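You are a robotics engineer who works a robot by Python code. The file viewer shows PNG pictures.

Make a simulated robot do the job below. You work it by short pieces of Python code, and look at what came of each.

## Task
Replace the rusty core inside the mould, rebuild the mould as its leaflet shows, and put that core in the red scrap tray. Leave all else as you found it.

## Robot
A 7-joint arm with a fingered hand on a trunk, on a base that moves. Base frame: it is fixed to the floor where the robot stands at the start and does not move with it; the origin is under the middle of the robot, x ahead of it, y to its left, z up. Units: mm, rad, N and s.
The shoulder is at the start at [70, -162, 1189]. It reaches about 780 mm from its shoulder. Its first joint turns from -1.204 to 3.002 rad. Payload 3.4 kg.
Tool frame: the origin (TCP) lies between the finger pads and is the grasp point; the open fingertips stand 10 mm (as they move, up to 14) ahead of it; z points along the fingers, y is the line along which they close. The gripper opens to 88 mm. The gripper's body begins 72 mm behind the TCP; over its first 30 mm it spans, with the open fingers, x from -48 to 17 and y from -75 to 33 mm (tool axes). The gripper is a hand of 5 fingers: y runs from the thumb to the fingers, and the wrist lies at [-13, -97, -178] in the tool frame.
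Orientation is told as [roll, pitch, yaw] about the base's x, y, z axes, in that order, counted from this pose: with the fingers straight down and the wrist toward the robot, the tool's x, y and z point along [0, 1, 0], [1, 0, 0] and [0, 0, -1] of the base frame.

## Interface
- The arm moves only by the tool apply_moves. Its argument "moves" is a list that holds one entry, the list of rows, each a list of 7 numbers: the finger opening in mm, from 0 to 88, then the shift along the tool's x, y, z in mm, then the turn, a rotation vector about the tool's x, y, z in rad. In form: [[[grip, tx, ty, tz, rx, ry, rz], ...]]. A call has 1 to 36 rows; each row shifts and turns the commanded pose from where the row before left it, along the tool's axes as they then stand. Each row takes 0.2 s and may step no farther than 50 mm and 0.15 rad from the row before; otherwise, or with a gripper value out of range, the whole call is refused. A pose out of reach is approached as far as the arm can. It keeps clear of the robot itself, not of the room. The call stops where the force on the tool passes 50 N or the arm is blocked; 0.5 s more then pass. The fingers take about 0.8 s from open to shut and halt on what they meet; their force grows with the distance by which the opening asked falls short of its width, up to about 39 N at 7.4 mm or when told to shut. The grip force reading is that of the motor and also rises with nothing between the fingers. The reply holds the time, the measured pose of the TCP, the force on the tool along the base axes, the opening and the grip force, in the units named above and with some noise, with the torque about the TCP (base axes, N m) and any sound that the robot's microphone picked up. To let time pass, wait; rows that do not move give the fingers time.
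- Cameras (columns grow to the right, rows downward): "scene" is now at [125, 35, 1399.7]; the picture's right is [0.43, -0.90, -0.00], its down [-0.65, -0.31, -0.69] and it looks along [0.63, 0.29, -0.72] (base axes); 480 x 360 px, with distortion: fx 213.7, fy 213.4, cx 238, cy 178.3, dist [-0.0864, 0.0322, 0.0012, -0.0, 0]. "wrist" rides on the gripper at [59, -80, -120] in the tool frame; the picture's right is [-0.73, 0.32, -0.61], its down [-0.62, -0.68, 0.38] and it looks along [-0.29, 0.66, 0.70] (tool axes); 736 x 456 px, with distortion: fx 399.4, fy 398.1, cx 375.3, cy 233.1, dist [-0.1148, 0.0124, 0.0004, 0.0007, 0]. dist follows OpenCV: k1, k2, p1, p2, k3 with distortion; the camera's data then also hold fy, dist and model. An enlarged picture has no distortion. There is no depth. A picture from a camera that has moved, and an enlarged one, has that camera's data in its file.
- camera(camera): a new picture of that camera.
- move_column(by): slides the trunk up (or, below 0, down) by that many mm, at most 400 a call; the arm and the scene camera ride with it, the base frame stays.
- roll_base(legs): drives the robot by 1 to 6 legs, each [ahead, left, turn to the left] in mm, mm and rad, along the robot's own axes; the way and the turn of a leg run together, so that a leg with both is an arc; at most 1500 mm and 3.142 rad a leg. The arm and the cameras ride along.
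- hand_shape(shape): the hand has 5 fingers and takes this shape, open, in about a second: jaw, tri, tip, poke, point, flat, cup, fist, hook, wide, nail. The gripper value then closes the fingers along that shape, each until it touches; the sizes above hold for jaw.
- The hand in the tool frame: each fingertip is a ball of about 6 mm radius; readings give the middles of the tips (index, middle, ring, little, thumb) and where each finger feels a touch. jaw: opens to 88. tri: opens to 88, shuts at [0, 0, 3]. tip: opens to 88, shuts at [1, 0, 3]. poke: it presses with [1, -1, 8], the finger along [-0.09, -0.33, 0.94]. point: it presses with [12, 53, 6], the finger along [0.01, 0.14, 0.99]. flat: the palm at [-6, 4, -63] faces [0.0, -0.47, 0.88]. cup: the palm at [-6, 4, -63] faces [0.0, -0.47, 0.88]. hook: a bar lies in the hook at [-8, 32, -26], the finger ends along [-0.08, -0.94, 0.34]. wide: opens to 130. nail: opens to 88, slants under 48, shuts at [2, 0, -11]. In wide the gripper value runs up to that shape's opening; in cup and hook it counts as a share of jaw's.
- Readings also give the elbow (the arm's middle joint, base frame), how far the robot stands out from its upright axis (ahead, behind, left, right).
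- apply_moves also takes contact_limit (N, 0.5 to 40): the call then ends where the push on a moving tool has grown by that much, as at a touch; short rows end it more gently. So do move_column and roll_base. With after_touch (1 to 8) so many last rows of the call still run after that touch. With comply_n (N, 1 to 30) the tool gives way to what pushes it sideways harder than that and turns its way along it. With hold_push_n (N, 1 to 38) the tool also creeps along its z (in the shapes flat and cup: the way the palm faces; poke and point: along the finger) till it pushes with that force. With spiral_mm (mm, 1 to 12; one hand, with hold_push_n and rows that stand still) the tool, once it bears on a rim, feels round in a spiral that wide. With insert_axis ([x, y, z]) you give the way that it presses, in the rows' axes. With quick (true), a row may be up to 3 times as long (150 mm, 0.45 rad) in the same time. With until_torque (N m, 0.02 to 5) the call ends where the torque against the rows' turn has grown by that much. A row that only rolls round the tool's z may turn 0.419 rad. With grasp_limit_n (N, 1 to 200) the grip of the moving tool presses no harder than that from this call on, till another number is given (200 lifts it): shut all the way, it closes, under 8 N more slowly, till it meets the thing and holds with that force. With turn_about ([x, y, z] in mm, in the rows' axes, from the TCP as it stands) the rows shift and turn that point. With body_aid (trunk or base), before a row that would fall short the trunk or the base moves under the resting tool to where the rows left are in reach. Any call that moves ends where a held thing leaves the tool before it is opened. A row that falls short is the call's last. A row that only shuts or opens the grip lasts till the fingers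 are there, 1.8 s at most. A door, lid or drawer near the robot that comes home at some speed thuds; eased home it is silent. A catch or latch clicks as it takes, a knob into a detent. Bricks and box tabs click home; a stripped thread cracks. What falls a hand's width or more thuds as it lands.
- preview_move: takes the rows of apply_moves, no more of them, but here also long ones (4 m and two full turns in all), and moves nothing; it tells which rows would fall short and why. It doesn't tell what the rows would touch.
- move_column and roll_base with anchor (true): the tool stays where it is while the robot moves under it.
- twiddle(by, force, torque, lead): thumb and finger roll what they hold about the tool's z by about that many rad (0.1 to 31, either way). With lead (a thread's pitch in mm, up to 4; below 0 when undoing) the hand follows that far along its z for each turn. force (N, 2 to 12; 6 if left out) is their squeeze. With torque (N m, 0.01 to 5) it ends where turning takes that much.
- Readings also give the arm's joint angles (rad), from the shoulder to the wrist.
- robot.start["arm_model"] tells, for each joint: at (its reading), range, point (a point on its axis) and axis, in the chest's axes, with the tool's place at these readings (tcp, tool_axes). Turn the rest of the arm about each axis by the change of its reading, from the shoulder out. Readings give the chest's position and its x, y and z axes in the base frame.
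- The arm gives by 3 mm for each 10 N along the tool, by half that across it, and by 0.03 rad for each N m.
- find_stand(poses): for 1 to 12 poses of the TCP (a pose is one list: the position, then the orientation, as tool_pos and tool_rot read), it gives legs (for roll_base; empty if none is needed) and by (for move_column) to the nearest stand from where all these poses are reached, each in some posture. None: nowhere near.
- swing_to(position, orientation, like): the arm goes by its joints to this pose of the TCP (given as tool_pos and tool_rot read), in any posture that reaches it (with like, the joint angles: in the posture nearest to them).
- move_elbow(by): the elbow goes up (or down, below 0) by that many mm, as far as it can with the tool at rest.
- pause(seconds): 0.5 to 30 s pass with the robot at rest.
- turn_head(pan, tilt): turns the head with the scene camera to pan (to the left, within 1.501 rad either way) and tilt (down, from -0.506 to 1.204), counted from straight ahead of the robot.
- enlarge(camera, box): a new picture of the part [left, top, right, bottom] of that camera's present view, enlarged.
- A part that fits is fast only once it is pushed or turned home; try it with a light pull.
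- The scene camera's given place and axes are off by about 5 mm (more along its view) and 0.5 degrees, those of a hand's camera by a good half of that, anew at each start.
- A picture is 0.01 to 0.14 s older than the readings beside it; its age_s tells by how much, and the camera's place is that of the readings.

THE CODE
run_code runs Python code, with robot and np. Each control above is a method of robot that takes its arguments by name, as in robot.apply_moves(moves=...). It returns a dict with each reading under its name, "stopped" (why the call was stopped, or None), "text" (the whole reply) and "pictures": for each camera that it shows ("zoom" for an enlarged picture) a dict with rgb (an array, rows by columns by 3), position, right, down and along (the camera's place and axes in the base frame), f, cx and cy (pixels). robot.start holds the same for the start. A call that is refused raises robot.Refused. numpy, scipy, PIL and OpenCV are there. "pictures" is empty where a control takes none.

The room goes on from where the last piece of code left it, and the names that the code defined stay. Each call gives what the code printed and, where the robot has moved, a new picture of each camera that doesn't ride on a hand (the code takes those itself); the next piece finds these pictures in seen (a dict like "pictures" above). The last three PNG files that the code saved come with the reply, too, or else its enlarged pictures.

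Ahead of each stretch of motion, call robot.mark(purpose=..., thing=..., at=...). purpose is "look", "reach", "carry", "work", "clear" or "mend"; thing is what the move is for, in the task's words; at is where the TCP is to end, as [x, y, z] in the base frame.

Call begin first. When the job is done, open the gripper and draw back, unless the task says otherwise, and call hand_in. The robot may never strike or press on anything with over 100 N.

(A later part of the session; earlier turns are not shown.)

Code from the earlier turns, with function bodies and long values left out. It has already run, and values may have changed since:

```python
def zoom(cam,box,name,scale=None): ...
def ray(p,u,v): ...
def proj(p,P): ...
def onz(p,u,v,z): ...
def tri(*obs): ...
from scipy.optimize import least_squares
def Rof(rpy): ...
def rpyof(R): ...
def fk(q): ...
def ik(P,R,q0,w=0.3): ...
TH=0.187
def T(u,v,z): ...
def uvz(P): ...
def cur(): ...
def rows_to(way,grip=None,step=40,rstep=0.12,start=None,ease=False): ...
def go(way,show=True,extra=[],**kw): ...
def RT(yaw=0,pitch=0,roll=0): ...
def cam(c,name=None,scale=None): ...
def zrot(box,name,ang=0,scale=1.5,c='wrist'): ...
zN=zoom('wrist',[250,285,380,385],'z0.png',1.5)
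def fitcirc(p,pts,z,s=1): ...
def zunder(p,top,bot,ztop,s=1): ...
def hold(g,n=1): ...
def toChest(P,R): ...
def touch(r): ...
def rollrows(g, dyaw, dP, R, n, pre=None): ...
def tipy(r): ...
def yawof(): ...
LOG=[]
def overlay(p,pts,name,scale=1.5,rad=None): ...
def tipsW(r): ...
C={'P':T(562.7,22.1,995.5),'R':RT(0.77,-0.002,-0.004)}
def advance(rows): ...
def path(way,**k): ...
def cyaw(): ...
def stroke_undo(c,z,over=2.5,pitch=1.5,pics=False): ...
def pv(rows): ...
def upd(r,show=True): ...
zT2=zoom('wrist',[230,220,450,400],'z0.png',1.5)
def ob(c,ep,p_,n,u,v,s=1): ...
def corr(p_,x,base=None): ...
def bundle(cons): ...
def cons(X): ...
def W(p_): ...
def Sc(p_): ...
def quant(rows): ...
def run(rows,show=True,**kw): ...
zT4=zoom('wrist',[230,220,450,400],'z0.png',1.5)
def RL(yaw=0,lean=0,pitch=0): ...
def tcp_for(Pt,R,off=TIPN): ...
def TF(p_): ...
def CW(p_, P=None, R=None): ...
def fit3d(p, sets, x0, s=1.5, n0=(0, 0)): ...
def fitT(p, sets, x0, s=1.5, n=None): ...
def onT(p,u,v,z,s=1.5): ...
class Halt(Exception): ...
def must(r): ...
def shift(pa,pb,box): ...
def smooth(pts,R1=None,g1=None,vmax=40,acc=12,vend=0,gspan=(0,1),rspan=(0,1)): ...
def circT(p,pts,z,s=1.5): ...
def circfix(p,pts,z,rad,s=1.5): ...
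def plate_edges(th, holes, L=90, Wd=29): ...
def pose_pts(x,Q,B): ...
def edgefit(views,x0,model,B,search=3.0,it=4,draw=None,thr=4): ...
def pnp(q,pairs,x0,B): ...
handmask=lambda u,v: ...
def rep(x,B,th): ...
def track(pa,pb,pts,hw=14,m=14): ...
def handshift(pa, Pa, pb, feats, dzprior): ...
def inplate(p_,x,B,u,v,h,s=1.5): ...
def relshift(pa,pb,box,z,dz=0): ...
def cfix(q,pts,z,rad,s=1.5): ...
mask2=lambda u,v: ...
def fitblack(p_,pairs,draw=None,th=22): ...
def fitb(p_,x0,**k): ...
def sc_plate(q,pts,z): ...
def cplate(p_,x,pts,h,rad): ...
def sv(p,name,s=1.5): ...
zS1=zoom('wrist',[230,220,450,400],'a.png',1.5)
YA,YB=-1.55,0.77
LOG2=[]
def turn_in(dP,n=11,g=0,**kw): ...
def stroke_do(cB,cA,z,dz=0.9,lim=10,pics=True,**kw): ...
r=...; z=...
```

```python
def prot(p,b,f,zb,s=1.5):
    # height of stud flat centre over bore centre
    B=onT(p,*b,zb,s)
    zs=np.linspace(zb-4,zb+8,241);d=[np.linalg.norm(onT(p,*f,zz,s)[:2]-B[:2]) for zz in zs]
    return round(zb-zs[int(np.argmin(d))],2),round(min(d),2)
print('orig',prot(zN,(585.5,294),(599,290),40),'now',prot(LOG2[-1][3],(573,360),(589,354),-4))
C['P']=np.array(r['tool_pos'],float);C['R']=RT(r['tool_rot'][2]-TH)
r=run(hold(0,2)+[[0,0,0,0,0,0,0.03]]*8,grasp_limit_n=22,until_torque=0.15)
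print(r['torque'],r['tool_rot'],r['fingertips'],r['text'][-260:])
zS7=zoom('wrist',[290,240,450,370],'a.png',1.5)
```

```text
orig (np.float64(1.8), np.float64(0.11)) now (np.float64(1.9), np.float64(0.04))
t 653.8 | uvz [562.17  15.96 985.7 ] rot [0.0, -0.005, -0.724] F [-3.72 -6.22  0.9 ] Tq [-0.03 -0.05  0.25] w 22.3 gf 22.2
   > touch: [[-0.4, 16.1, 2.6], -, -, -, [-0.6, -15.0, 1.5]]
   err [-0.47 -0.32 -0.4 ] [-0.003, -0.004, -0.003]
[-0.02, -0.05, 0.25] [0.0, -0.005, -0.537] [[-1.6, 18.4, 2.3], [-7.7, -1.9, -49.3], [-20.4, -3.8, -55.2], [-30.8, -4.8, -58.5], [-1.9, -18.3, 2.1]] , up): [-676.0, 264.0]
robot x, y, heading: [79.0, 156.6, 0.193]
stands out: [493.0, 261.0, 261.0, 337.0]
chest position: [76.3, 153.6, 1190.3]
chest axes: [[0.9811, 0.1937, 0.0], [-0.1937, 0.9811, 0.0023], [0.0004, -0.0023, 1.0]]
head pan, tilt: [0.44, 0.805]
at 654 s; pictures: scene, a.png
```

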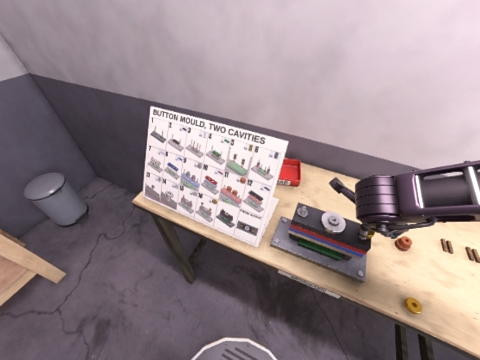

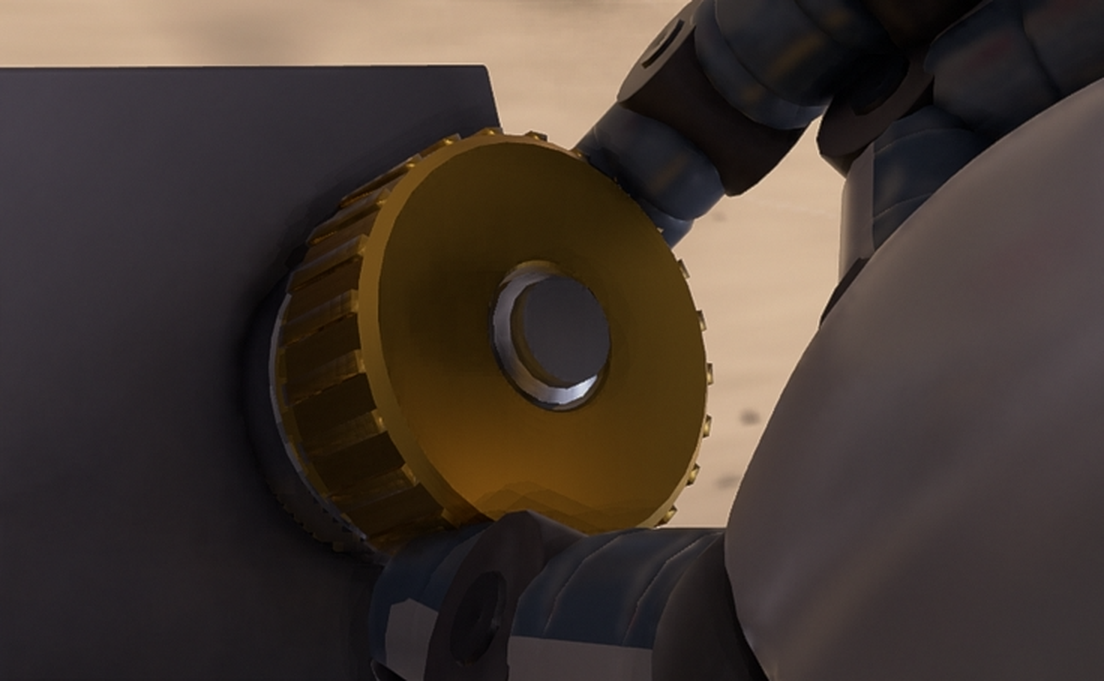

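```python
r=run([[0,-0.3,0,0,0,0,0.03]]*4+hold(0,2),until_torque=0.15)
print(r['torque'],r['tool_rot'],r['fingertips'],r.get('mean force'))
zS8=zoom('wrist',[290,240,450,370],'a.png',1.5)
```

```text
t 655.1 | uvz [558.05  11.96 986.4 ] rot [-0.001, -0.003, -0.851] F [-10.15  -6.83  -0.1 ] Tq [ 0.01 -0.01  0.13] w 21.1 gf 22.1
   > mean force: [-7.94, -8.67, -0.04]
   > touch: [[1.4, 13.4, 2.9], -, -, -, [3.5, -13.8, 1.4]]
   err [-3.75 -3.46  0.3 ] [-0.003, -0.002, -0.01]
[0.01, -0.01, 0.13] [-0.001, -0.003, -0.664] [[-0.3, 16.6, 2.8], [-7.7, -1.9, -49.3], [-20.4, -3.8, -55.2], [-30.8, -4.8, -58.5], [1.0, -17.3, 2.8]] [-7.94, -8.67, -0.04]
at 655 s; pictures: scene, a.png
```

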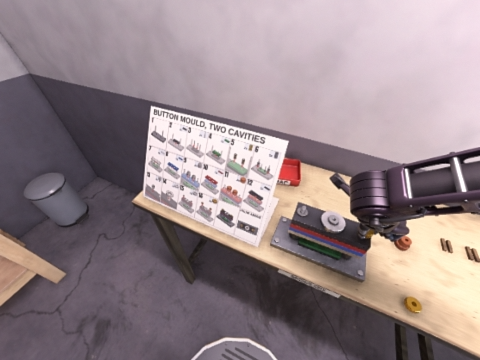

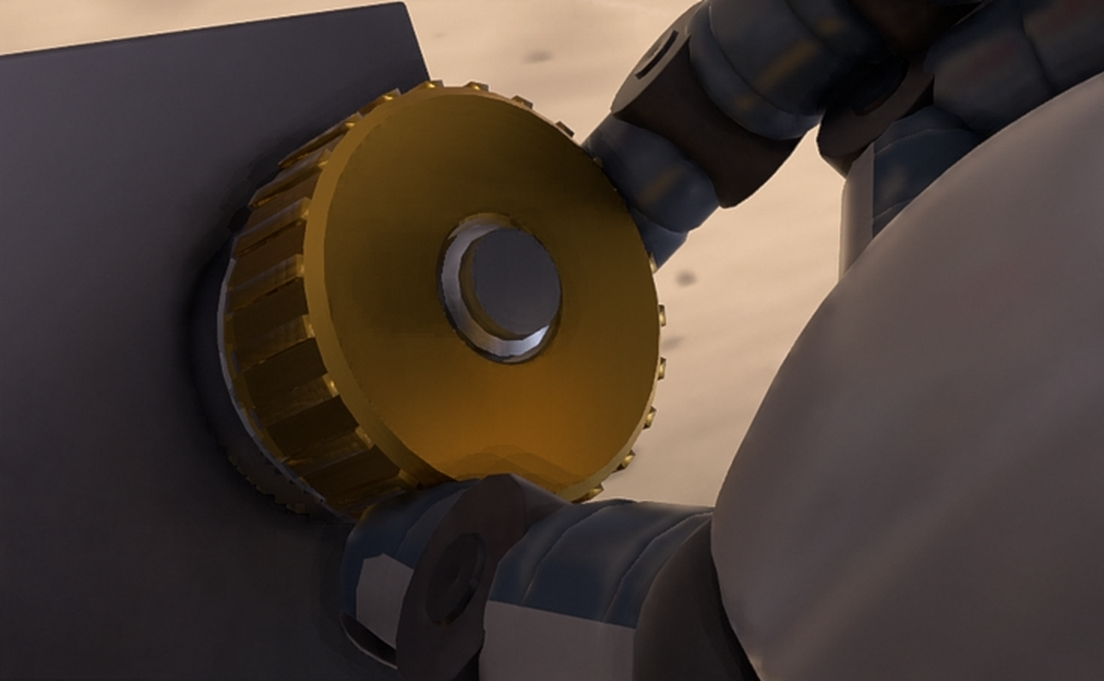

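```python
r=run(hold(42,2),grasp_limit_n=14)
zS9=zoom('wrist',[290,240,450,370],'a.png',1.5)
def az(p,c,pts,z):
    q=W(p);cc=uvz(onz(q,(c[0]-.25)/1.5,(c[1]-.25)/1.5,z))[:2]
    a=np.array([np.arctan2(*(uvz(onz(q,(u-.25)/1.5,(v-.25)/1.5,z-1))[:2]-cc)[::-1]) for u,v in pts])
    return np.round(cc,1),np.round(a,3),round(float(np.angle(np.exp(24j*a).mean())/24),3)
print(az(LOG2[-1][1],(579,359),[(698,264),(721,314),(734,367),(737,419),(731,469),(389,300),(388,358),(398,418),(423,474)],989.5))
print(az(LOG2[-1][3],(573,360),[(697,278),(717,328),(729,383),(728,437),(719,485),(384,280),(380,340),(388,400),(408,459)],989.5))
print(az(zS7,(550,335),[(683,268),(702,320),(710,374),(707,427),(694,475),(362,243),(355,300),(358,360),(378,421)],989.5))
print(az(zS8,(500,288),[(662,316),(661,369),(651,418),(628,460),(305,210),(301,266),(309,326),(331,385)],989.5))
```

```text
t 657.0 | uvz [561.01  12.52 985.9 ] rot [-0.001, -0.002, -0.851] F [0.55 0.2  0.  ] Tq [ 0.03 -0.02  0.01] w 42.8 gf 0.1
   > mean force: [-2.16, -1.94, 0.27]
   err [-0.8 -2.9 -0.2] [-0.002, -0.001, -0.01]
(array([565.2,  18.2]), array([ 0.31,  0.05, -0.22, -0.47, -0.72,  2.67,  2.93, -3.1 , -2.84]), 0.049)
(array([566.1,  17.5]), array([-1.  , -1.26, -1.53, -1.8 , -2.06,  1.33,  1.6 ,  1.86,  2.12]), 0.033)
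(array([565.4,  17.1]), array([-1.32, -1.58, -1.84, -2.11, -2.37,  1.04,  1.3 ,  1.56,  1.83]), -0.01)
(array([564.4,  17.9]), array([-1.9 , -2.17, -2.42, -2.69,  0.99,  1.25,  1.5 ,  1.77]), -0.067)
at 657 s; pictures: scene, a.png
```

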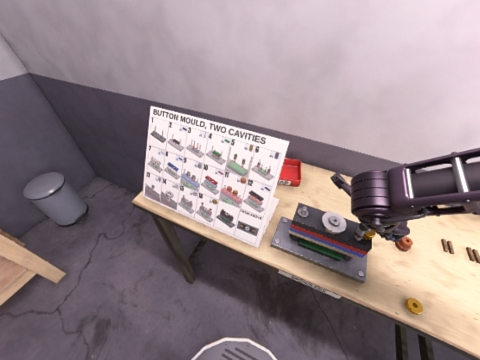

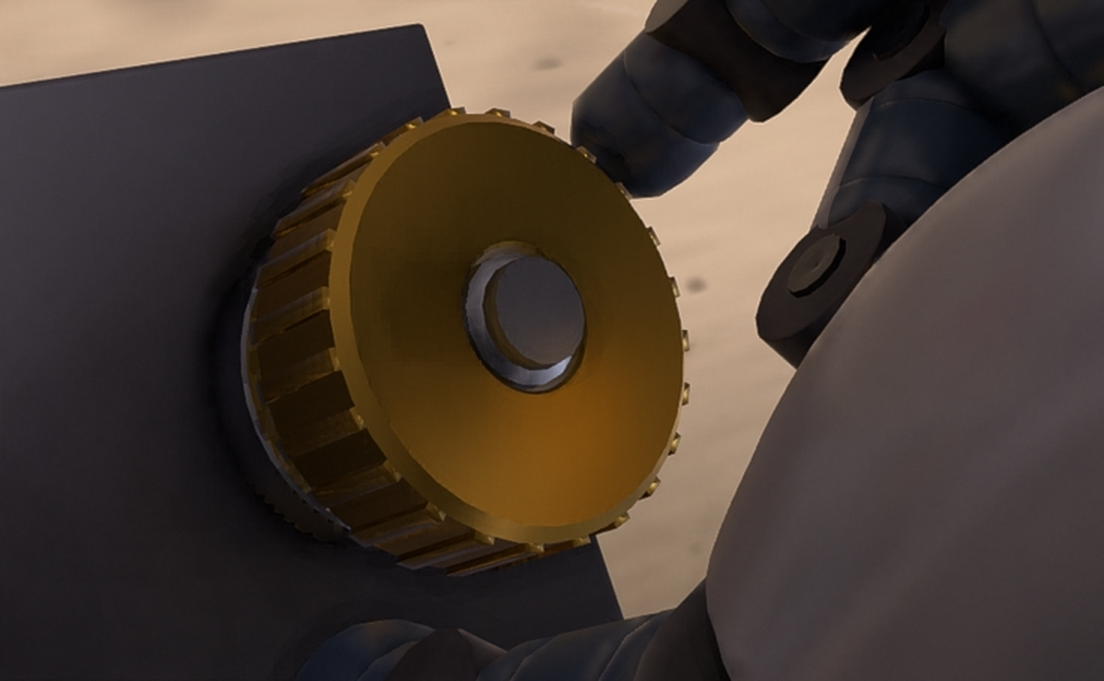

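```python
f=lambda p,u,v,z:uvz(onz(W(p),(u-.25)/1.5,(v-.25)/1.5,z))
a=f(zT2,677,330,858.2);b=f(zS1,664,324,858.2);c=f(zT4,703,328,858.2);print(a,b,c)
tgt=c+(b-a)+(np.array([503.15,-91.03,0])-b)*[1,1,0]+[0,1.0,0];print(tgt)
C['P']=np.array(r['tool_pos'],float)+T(0,0,0.3)
robot.mark(purpose='reach',thing='left knurled nut',at=T(tgt[0],tgt[1],854.5).tolist())
P0=uvz(C['P'])
rows=smooth([T(P0[0],P0[1],1000),T(556,-2,1014),T(540,-50,1005),T(514,-125,935),T(tgt[0],tgt[1],878)],R1=RT(0.1),g1=46,vmax=45,acc=10,rspan=(0.12,0.95))
print(len(rows),pv(rows))
r=run(rows);must(r)
zU0=zoom('wrist',[230,220,450,400],'a.png',1.5)
```

```text
[502.92 -88.21 858.2 ] [502.64 -88.25 858.2 ] [ 506.08 -144.23  858.2 ]
[ 506.31 -146.06  858.2 ]
every row is in reach
12 True
t 659.8 | uvz [ 508.26 -141.46  878.4 ] rot [-0.001, -0.004, 0.093] F [-0.12 -0.08 -0.2 ] Tq [-0.01 -0.04 -0.01] w 44.6 gf 0.0
   err [2.   4.63 0.4 ] [0.0, -0.004, -0.007]
at 660 s; pictures: scene, a.png
```

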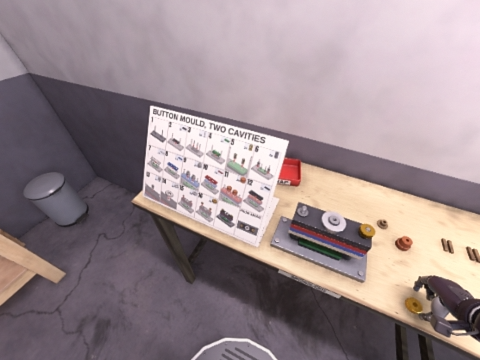

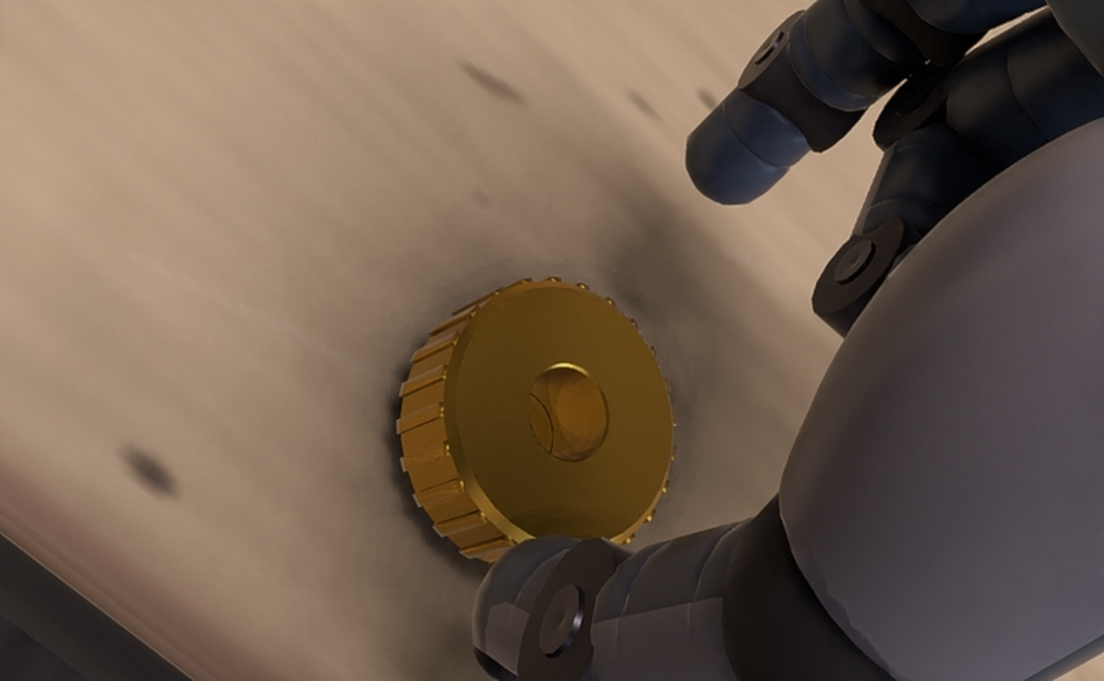

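```python
C['P']=np.array(r['tool_pos'],float);C['R']=RT(0.095)
q=onT(zU0,568,412,878.4-858.2);print(q)
d=np.array([q[0]-1.6,q[1]+0.5,0]);Pn=C['P']+C['R']@d;u_=uvz(Pn);print(u_)
r=run(smooth([T(u_[0],u_[1],868),T(u_[0],u_[1],854.4)],vmax=10,acc=5));must(r)
zU1=zoom('wrist',[230,220,450,400],'a.png',1.5)
```

```text
[-2.79 -1.74 20.2 ]
[ 507.45 -145.95  878.4 ]
t 661.2 | uvz [ 506.27 -146.07  854.4 ] rot [0.001, -0.002, 0.091] F [-0.17 -0.37 -0.5 ] Tq [-0.04  0.02  0.02] w 44.6 gf 0.1
   err [-1.21 -0.12  0.  ] [0.002, -0.002, -0.004]
at 661 s; pictures: scene, a.png
```

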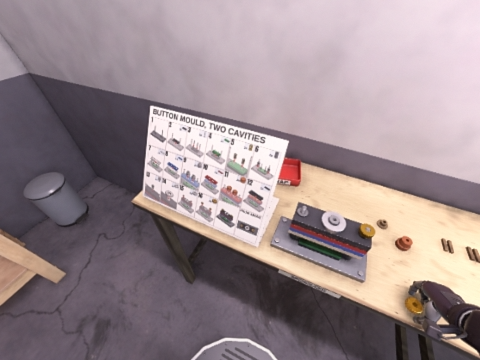

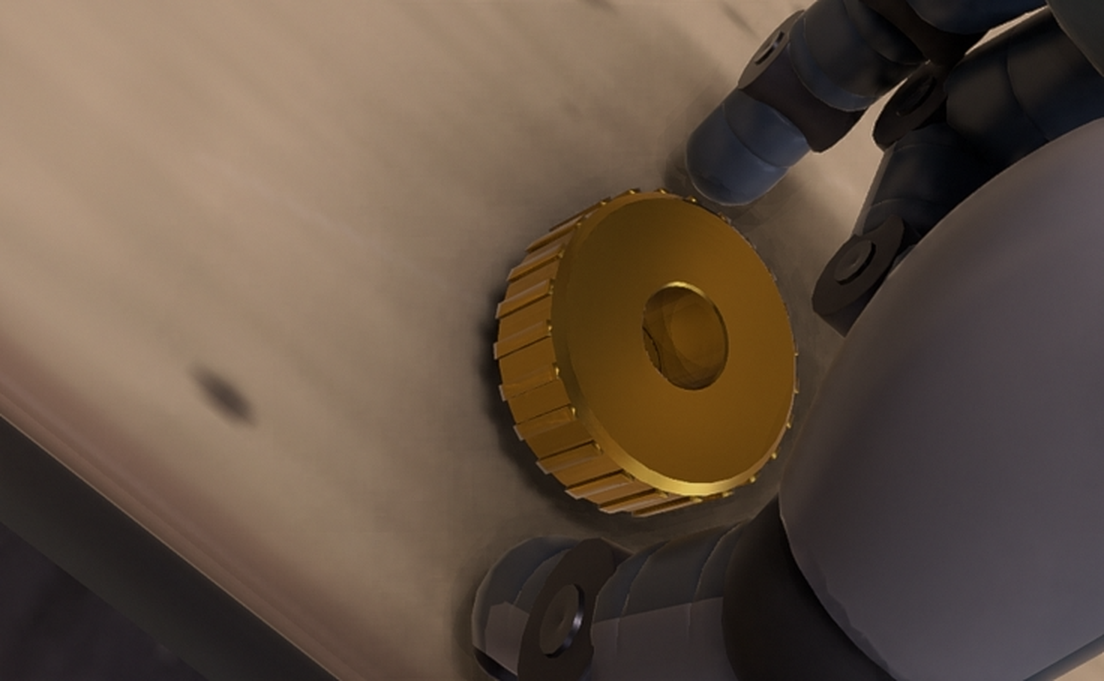

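```python
print(onT(zU1,685,336,-3.8))
r=run(hold(0),grasp_limit_n=10);must(r)
zU2=zoom('wrist',[230,220,450,400],'a.png',1.5)
for i in (0,4,5,16): print([ (k,LOG[i][0][k]) for k in LOG[i][0] if k.startswith('robot') or k.startswith('chest pos') or k.startswith('joint a')], LOG[i][2]['joint angles'])
print([ (k,r[k]) for k in r if k.startswith('robot') or k.startswith('chest pos')])
```

```text
[-0.45  0.18 -3.8 ]
t 663.4 | uvz [ 507.79 -145.54  853.4 ] rot [0.001, -0.002, 0.091] F [ 0.02  0.1  -0.1 ] Tq [ 0.01  0.01 -0.04] w 26.0 gf 10.0
   > mean force: [0.13, -0.11, 0.18]
   > touch: [[0.5, 14.6, 3.9], -, -, -, [0.3, -15.7, 3.1]]
   err [ 0.31  0.41 -1.  ] [0.002, -0.002, -0.004]
[('joint angles', [2.149, 0.188, -2.433, 1.819, -1.286, 1.422, -0.311]), ('robot x, y, heading', [79.1, 156.6, 0.193]), ('chest position', [78.0, 154.2, 1185.4])] [2.035, 0.958, -2.227, 2.138, -1.833, 0.613, -2.606]
[('joint angles', [2.147, 0.188, -2.433, 1.817, -1.286, 1.424, -0.321]), ('robot x, y, heading', [79.1, 156.6, 0.193]), ('chest position', [77.0, 154.7, 1189.2])] [2.04, 0.956, -2.222, 2.131, -1.805, 0.614, -2.625]
[('joint angles', [2.063, -0.051, -2.201, 1.766, -1.517, 1.419, -0.572]), ('robot x, y, heading', [79.1, 156.6, 0.193]), ('chest position', [77.3, 155.7, 1186.8])] [2.004, 0.482, -2.217, 1.953, -1.614, 0.422, -2.737]
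[('joint angles', [2.07, -0.051, -2.204, 1.784, -1.529, 1.412, -0.56]), ('robot x, y, heading', [79.1, 156.6, 0.193]), ('chest position', [76.8, 155.1, 1188.3])] [1.997, 0.496, -2.192, 1.955, -1.599, 0.447, -2.763]
[('robot x, y, heading', [79.0, 156.6, 0.193]), ('chest position', [75.4, 154.3, 1187.5])]
at 663 s; pictures: scene, a.png
```

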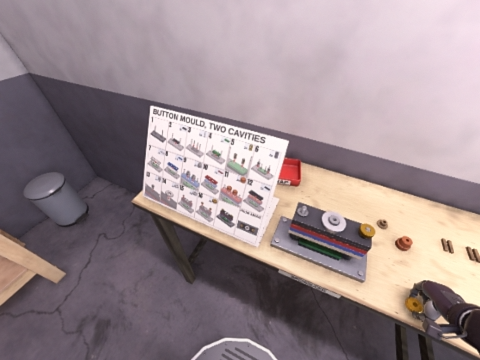

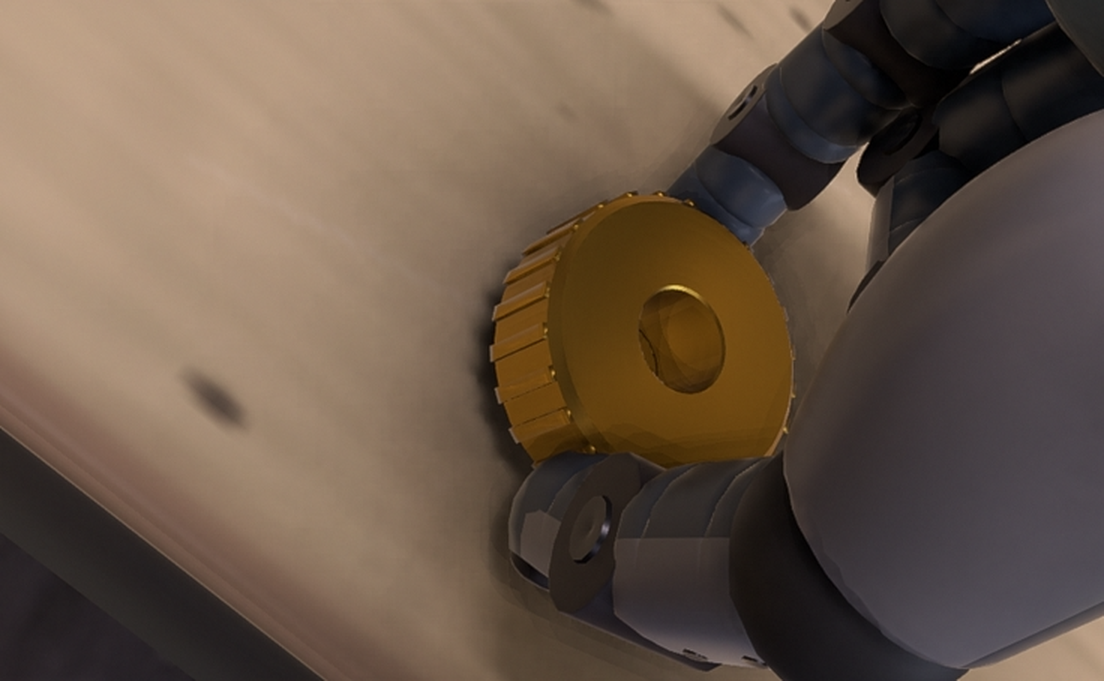

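```python
YA,YB=-0.9,1.1
robot.mark(purpose='carry',thing='left knurled nut onto its stud',at=T(565.2,161,1010).tolist())
rows=smooth([T(507.6,-145.5,872),T(512,-125,960),T(530,-50,1028),T(552,70,1036),T(564,148,1026),T(565.0,160.8,1010)],R1=RT(YB),vmax=40,acc=7,rspan=(0.1,0.9))
print(len(rows))
if pv(rows):
    r=run(rows+hold(0,1));must(r)
    zU3=zoom('wrist',[230,240,450,400],'a.png',1.5)
    zU3s=zoom('scene',[285,190,330,230],'b.png',2)
    print(r['joint angles'])
```

```text
16
every row is in reach
t 667.4 | uvz [ 565.25  158.68 1010.7 ] rot [-0.006, -0.001, 1.099] F [-0.23  0.96 -0.6 ] Tq [ 0.02 -0.02 -0.02] w 25.7 gf 9.9
   > touch: [[-0.8, 14.7, 2.7], -, -, -, [-0.2, -16.0, 2.2]]
   err [ 0.26 -2.12  0.7 ] [-0.001, -0.006, -0.001]
[1.833, 0.593, -1.902, 1.962, -1.651, 0.7, -2.8]
at 667 s; pictures: scene, a.png, b.png
```

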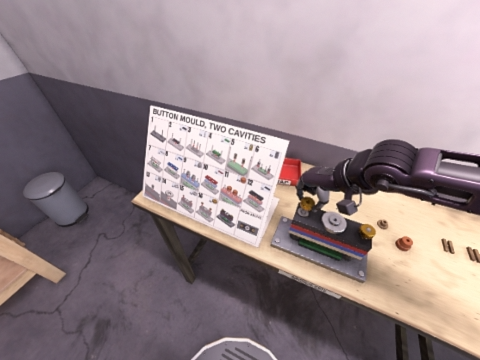

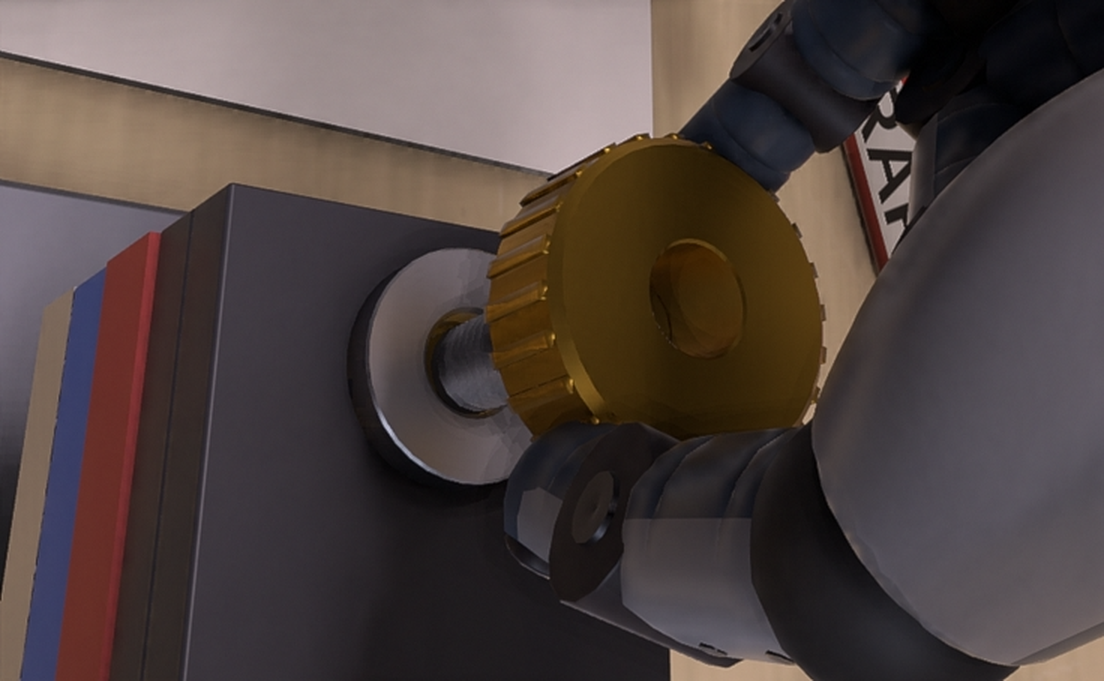

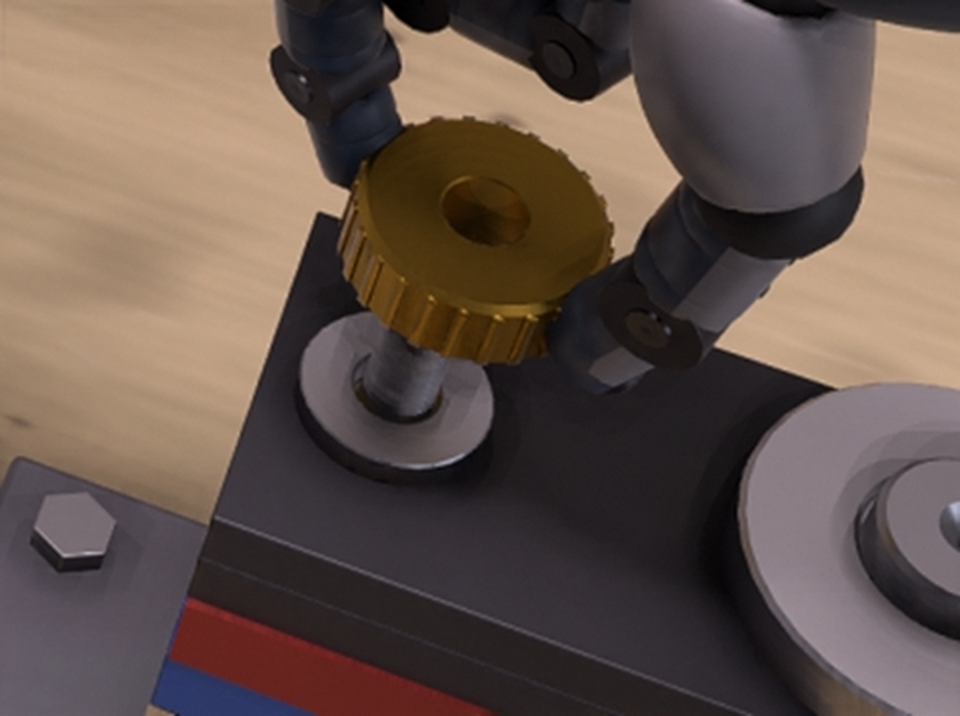

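```python
bore=[(690,240),(660,255),(650,288),(665,333),(706,357),(737,342),(746,305),(728,260)]
topS=[(655,142),(595,172),(566,230),(564,300),(590,375),(635,420),(800,420),(820,365),(821,300),(795,225),(750,175),(700,147)]
print('fit',fitT(zU3,[(topS,15.1,0),(bore,5.55,0)],[0,0,-4]))
print('bore',circT(zU3,bore,-4.5),circT(zU3,topS,-4.5))
zt=1010.7-973.5
wash=[(460,248),(405,267),(376,310),(368,360),(382,420),(420,467),(472,484),(505,480)]
print('washer',circT(zU3,wash,zt))
stud=[(452,330),(441,345),(438,366),(445,390),(462,407),(488,412)]
Q=np.array([onT(zU3,u,v,zt)[:2] for u,v in stud]);print(least_squares(lambda c:np.linalg.norm(Q-c,axis=1)-5,[0,0]).x)
q=Sc(zU3s)
print(uvz(onz(q,486/2,210/2,1015.2)),uvz(onz(q,396/2,390/2,973.5)),uvz(onz(q,400/2,387/2,973.5)))
print(uvz(C['R'][:,0]),uvz(C['R'][:,1]))
```

```text
fit (array([-0.58,  0.22, -3.34,  0.03,  0.02]), 0.187)
bore (array([-0.01, -0.79]), np.float64(11.04)) (array([-0.01, -0.5 ]), np.float64(29.96))
washer (array([0.94, 2.13]), np.float64(26.08))
[0.33 2.07]
[ 565.26  159.   1015.2 ] [565.43 161.6  973.5 ] [566.16 161.22 973.5 ]
[-0.89  0.45  0.  ] [0.45 0.89 0.  ]
at 667 s; pictures: none, as the robot has not moved
```

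```python
r=run(path([(T(565.6,162.7,1006),None,0,4),(T(565.6,162.7,999),None,0,2.5),(T(565.6,162.7,989),None,0,2.5)]),contact_limit=2.5)
zU4=zoom('wrist',[290,240,450,370],'a.png',1.5)
print(uvz(C['P']),uvz(np.array(r['tool_pos'])))
```

```text
t 669.9 | uvz [564.89 161.6  993.2 ] rot [-0.006, -0.001, 1.099] F [-0.29  0.06 -0.2 ] Tq [-0.03  0.01 -0.02] w 25.7 gf 9.5
   > touch: [[-0.4, 15.0, 3.2], -, -, -, [-0.4, -15.8, 2.6]]
   > stopped in row 9: the force on the tool changed by as much as was asked; the commanded pose now lies on the row's line, as far along as the tool got
   C [565.63 162.72 993.19]
[565.63 162.72 993.19] [564.89 161.6  993.2 ]
at 670 s; pictures: scene, a.png
```

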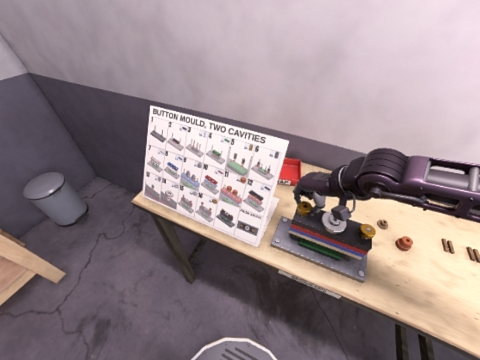

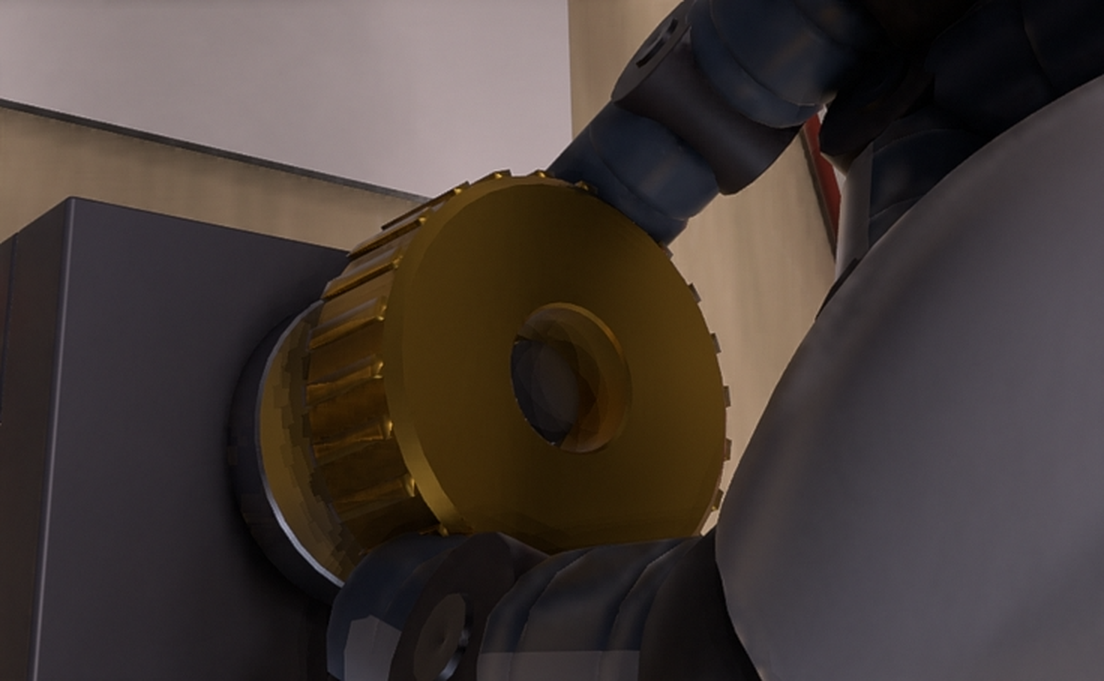

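```python
C['P']=C['P']+T(-0.7,-1.1,0)
robot.mark(purpose='work',thing='left knurled nut, screwed on',at=T(565,161,987).tolist())
r=turn_in(T(564.4,160.6,991.7)-C['P'],n=10);must(r)
zU5=zoom('wrist',[290,240,450,370],'a.png',1.5)
LOG2=[]
z=992.6
for k in range(3):
    r=stroke_do((565,161.2),(564.2,160.6),z,dz=0.7,until_torque=0.15);must(r);z-=0.48
sv(LOG2[-1][1],'b.png');sv(LOG2[-1][3],'c.png')
```

```text
B t 672.3 [564.  160.4 992.2] err [-0.4 -0.1  0.5] yaw -0.902 mid [0.5, -0.5, 2.4] F [-1.  -1.   1.8] Tq [-0.02, -0.02, 0.03] None None
A [566.  160.8 992.2] err [ 1.  -0.4 -0.4] mid [0.2, -0.3, 2.6] F [-0.1  1.2  0.3] None
 B t 680.0 [565.1 161.6 992.8] err [0.8 0.9 0.9] yaw -0.901 mid [0.0, -0.2, 2.2] F [-0.7 -1.1  0.7] Tq [0.01, 0.0, 0.04] None None
A [565.9 161.2 991.3] err [ 1.   0.  -0.8] mid [0.6, -0.4, 2.7] F [ 1.4 -1.1  0.8] None
 B t 687.6 [564.6 161.1 991.2] err [ 0.4  0.6 -0.2] yaw -0.905 mid [0.2, -0.7, 2.6] F [ 1.3 -2.3  0.3] Tq [0.01, 0.04, 0.02] None None
A [564.9 162.2 991.4] err [-0.1  1.  -0.3] mid [0.2, -0.9, 2.7] F [-0.3 -1.1  0.3] None
 B t 695.2 [563.7 161.1 991.9] err [-0.5  0.6  0.9] yaw -0.904 mid [0.4, 0.4, 2.8] F [ 0.7 -2.   0.2] Tq [-0.02, -0.03, 0.05] None None
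at 695 s; pictures: scene, a.png, b.png, c.png
```

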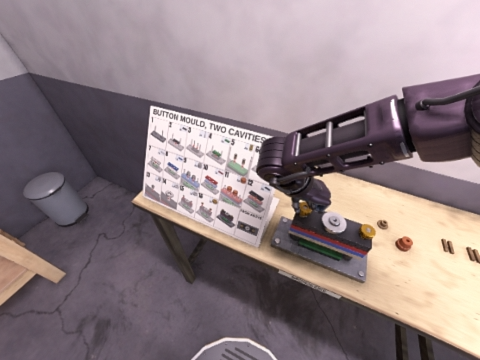

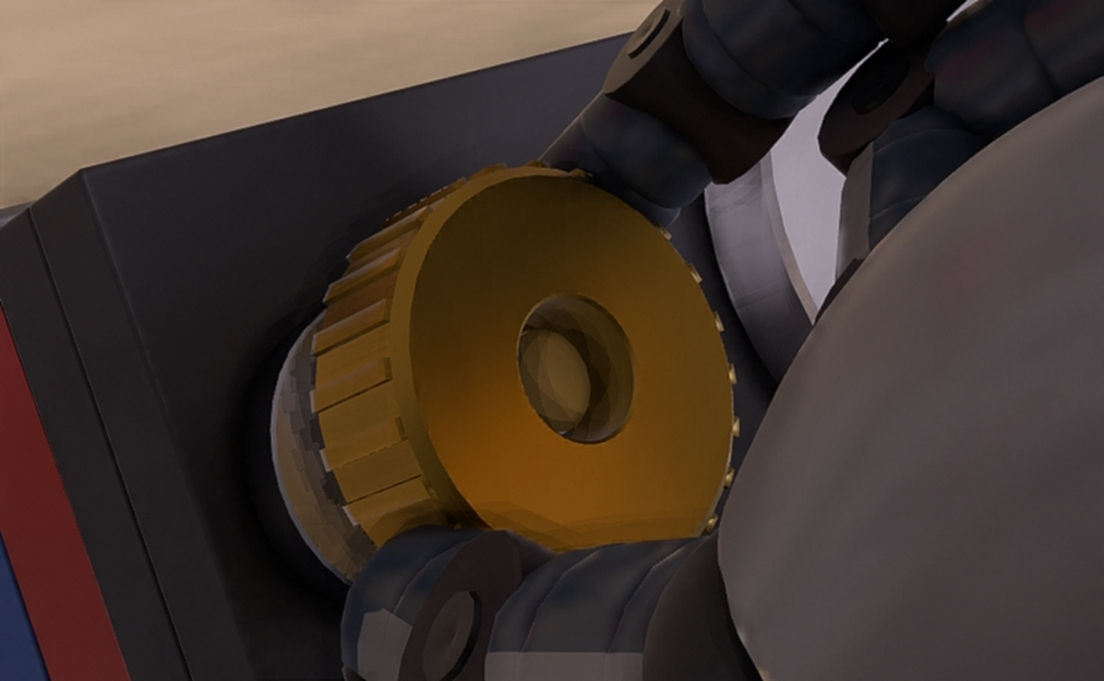

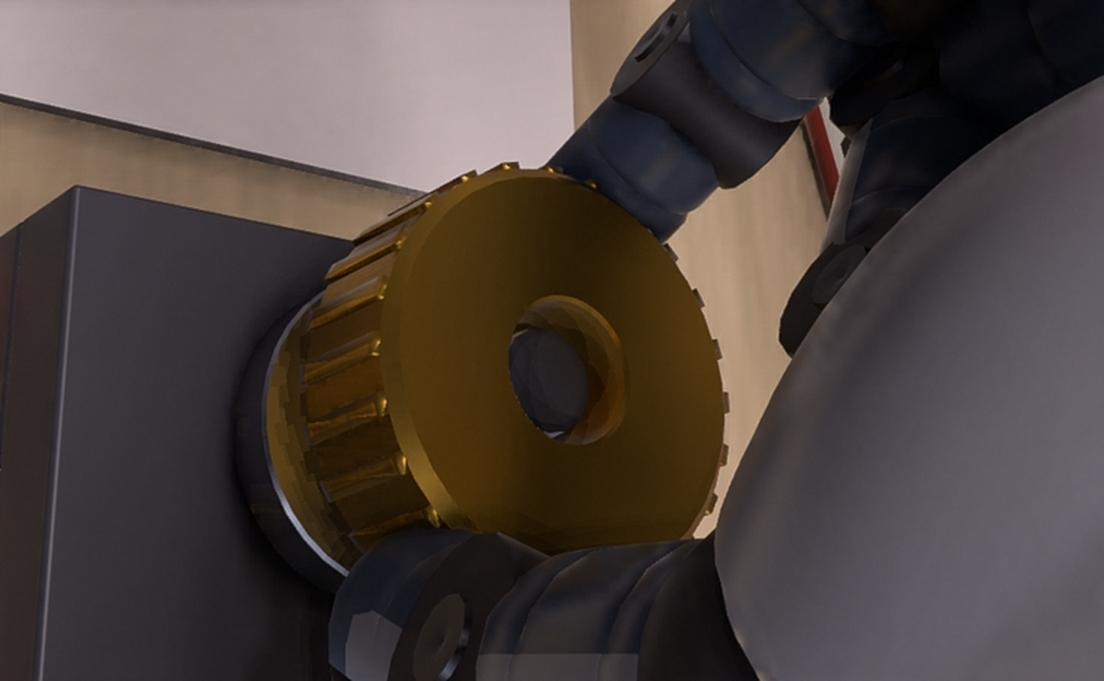

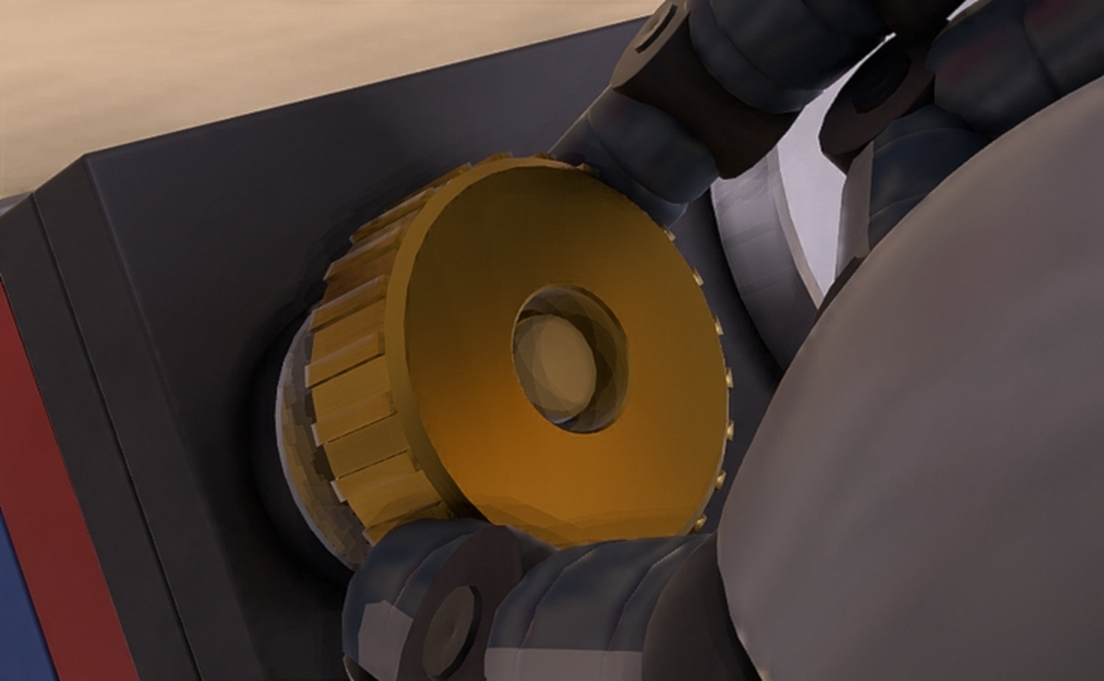

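```python
z-=0.5
for k in range(8):
    r=stroke_do((564.8,161.0),(564.2,160.0),z,dz=0.9,until_torque=0.15);z-=0.48
    if r['stopped'] or abs(r['torque'][2])>0.1: break
sv(LOG2[-1][1],'b.png');sv(LOG2[-1][3],'c.png');print(z,len(LOG2))
```

```text
A [566.1 161.6 990.7] err [1.3 0.5 0. ] mid [-0.3, -0.7, 3.6] F [0.3 1.3 0. ] None
 B t 702.6 [564.4 161.2 990.5] err [0.2 1.2 0.7] yaw -0.908 mid [0.8, 0.8, 2.8] F [ 0.9 -1.9  0.8] Tq [-0.03, -0.05, 0.03] None None
A [564.8 162.3 989. ] err [ 0.1  1.3 -1.2] mid [0.1, -0.8, 2.8] F [-0.8  0.8  0.1] None
 B t 710.3 [565.5 160.5 989. ] err [ 1.3  0.4 -0.3] yaw -0.903 mid [-1.0, -0.1, 2.4] F [ 0.9 -0.1  1.2] Tq [-0.01, 0.02, 0.01] None None
A [566.2 160.4 989.5] err [ 1.4 -0.6 -0.2] mid [1.2, -0.4, 2.4] F [1.3 0.8 0.3] None
 B t 717.3 [565.4 160.1 990.5] err [1.2 0.1 1.7] yaw -0.905 mid [0.4, -0.8, 2.5] F [-2.3 -2.   0.6] Tq [-0.02, 0.0, 0.07] None None
A [565.8 161.  990.1] err [1.  0.  0.9] mid [0.2, -0.5, 2.2] F [-0.1  0.9 -0.5] None
 B t 724.8 [564.  161.3 988.3] err [-0.2  1.3  0. ] yaw -0.904 mid [-0.5, -1.8, 2.2] F [-0.2 -1.1  1.2] Tq [0.0, 0.03, 0.03] None None
A [565.1 161.7 987.8] err [ 0.3  0.7 -1. ] mid [0.0, -0.8, 2.4] F [-0.   0.8 -0.5] None
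 B t 732.1 [564.6 159.4 987.9] err [ 0.3 -0.6  0. ] yaw -0.907 mid [0.0, -0.2, 2.4] F [ 0.2 -1.2  0.6] Tq [0.02, 0.01, 0.05] None None
A [565.4 159.8 987.4] err [ 0.5 -1.2 -0.9] mid [0.1, 0.2, 2.4] F [0.2 0.1 0.4] None
 B t 739.4 [566.1 160.3 986.6] err [ 1.9  0.2 -0.8] yaw -0.906 mid [0.2, -0.7, 3.4] F [-0.9 -1.2  0.9] Tq [-0.01, 0.02, 0.03] None None
A [566.8 159.8 986.6] err [ 2.  -1.2 -1.2] mid [1.2, -0.3, 3.0] F [2.3 1.6 0.1] None
 B t 746.7 [564.4 160.  986.3] err [ 0.2 -0.  -0.6] yaw -0.905 mid [1.6, -0.7, 2.5] F [-1.9 -2.9  1.1] Tq [-0.02, 0.01, 0.03] None None
A [566.2 160.5 986.8] err [ 1.4 -0.5 -0.5] mid [0.2, 0.1, 2.7] F [ 1.5  0.1 -0.1] None
 B t 754.0 [563.8 159.9 985.1] err [-0.4 -0.2 -1.3] yaw -0.906 mid [0.1, -0.6, 2.2] F [-1.6 -1.1  0.2] Tq [-0.01, -0.03, 0.01] None None
986.8199999999998 11
at 754 s; pictures: scene, b.png, c.png
```

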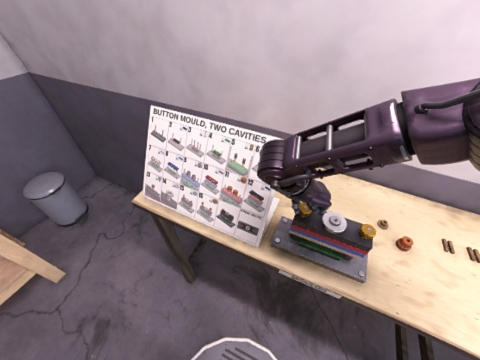

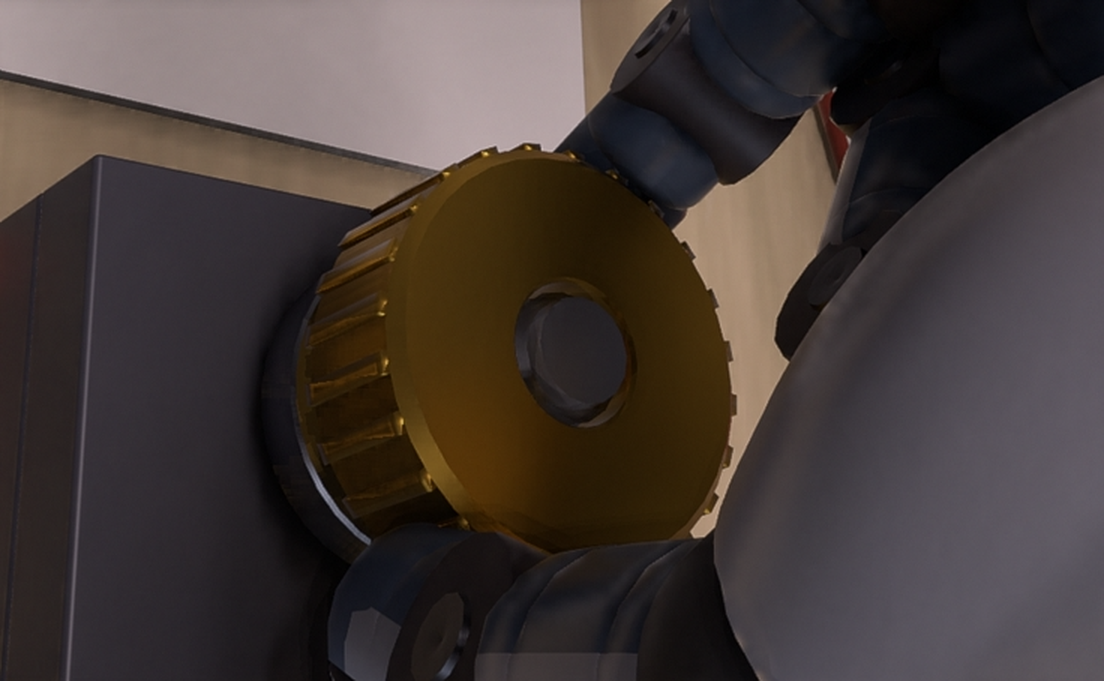

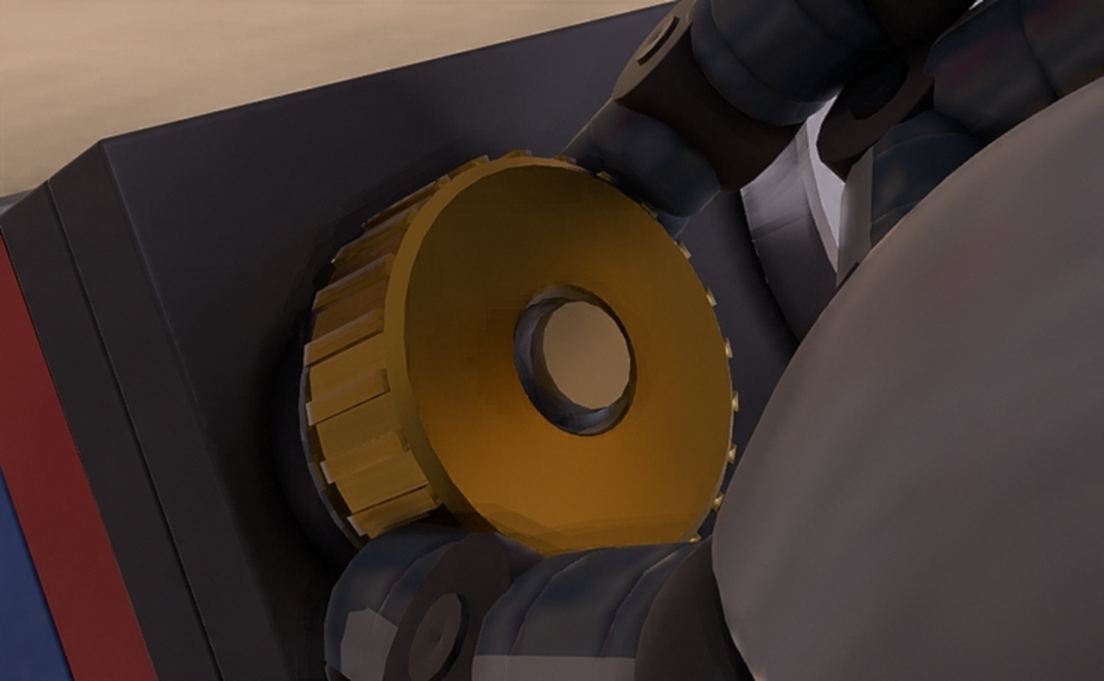

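```python
z=987.0
for k in range(3):
    r=stroke_do((564.3,161.0),(563.8,159.8),z,dz=0.4,lim=12 if k==0 else 17,until_torque=0.18);z-=0.3
    if r['stopped'] or abs(r['torque'][2])>0.1: break
sv(LOG2[-1][1],'b.png');sv(LOG2[-1][3],'c.png');print(z,len(LOG2));print(r['text'])
```

```text
A [564.8 161.5 986.2] err [ 0.5  0.5 -0.8] mid [0.0, -0.6, 3.2] F [-0.3  0.5  0.5] None
 B t 761.3 [564.2 160.8 985.5] err [ 0.4  1.  -1.1] yaw -0.906 mid [0.0, -0.8, 2.9] F [ 0.2 -0.6  0.2] Tq [-0.01, -0.01, 0.07] None None
A [566.  160.9 986.3] err [ 1.6 -0.1 -0.4] mid [-0.4, 0.3, 2.0] F [-0.1  2.6 -0.1] None
 B t 769.0 [562.1 153.8 986. ] err [-1.6 -6.  -0.3] yaw -0.909 mid [-3.8, 0.9, 0.6] F [ -4.7 -13.4   0.2] Tq [-0.01, -0.11, 0.07] None None
A [567.5 160.3 985.8] err [ 3.2 -0.7 -0.6] mid [2.4, -0.5, 2.2] F [ 5.8 -1.7 -0.1] None
 B t 776.0 [568.5 148.3 984.4] err [  4.4 -12.1  -1.8] yaw 0.133 mid [2.6, -0.9, 2.0] F [  1.4 -14.4   0.4] Tq [-0.02, -0.01, 0.09] stopped in row 6: the torque grew by the amount asked; the commanded pose is now the measured one None
986.1000000000001 14
time_s: 776.0
tool_pos: [531.0, 251.4, 984.4]
tool_rot: [-0.01, -0.002, 0.32]
contact_force: [4.1, -13.9, 0.4]
torque: [-0.02, -0.01, 0.09]
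width: 20.5
gripper_force: 16.6
shape: tip
fingertips: [[-0.2, 12.0, 1.4], [-6.9, -1.1, -49.0], [-20.6, -4.5, -55.2], [-31.5, -5.1, -60.0], [-0.5, -13.6, 1.3]]
touch: [[3.1, 10.6, 2.3], -, -, -, [2.0, -12.4, 1.8]]
joint angles: [1.922, 0.365, -2.051, 2.105, -2.157, 1.183, -1.339]
elbow: [470.0, -17.5, 1275.4]
joints allow a turn about the tool's z of: [1.745, -0.873]
trunk travel left (down, up): [-673.0, 267.0]
robot x, y, heading: [79.0, 156.5, 0.193]
stands out: [501.0, 261.0, 261.0, 321.0]
chest position: [78.2, 151.2, 1184.5]
chest axes: [[0.9811, 0.1935, -0.0011], [-0.1935, 0.9811, 0.0053], [0.0021, -0.005, 1.0]]
head pan, tilt: [0.44, 0.805]
stopped in row 6: the torque grew by the amount asked; the commanded pose is now the measured one
at 776 s; pictures: scene, b.png, c.png
```

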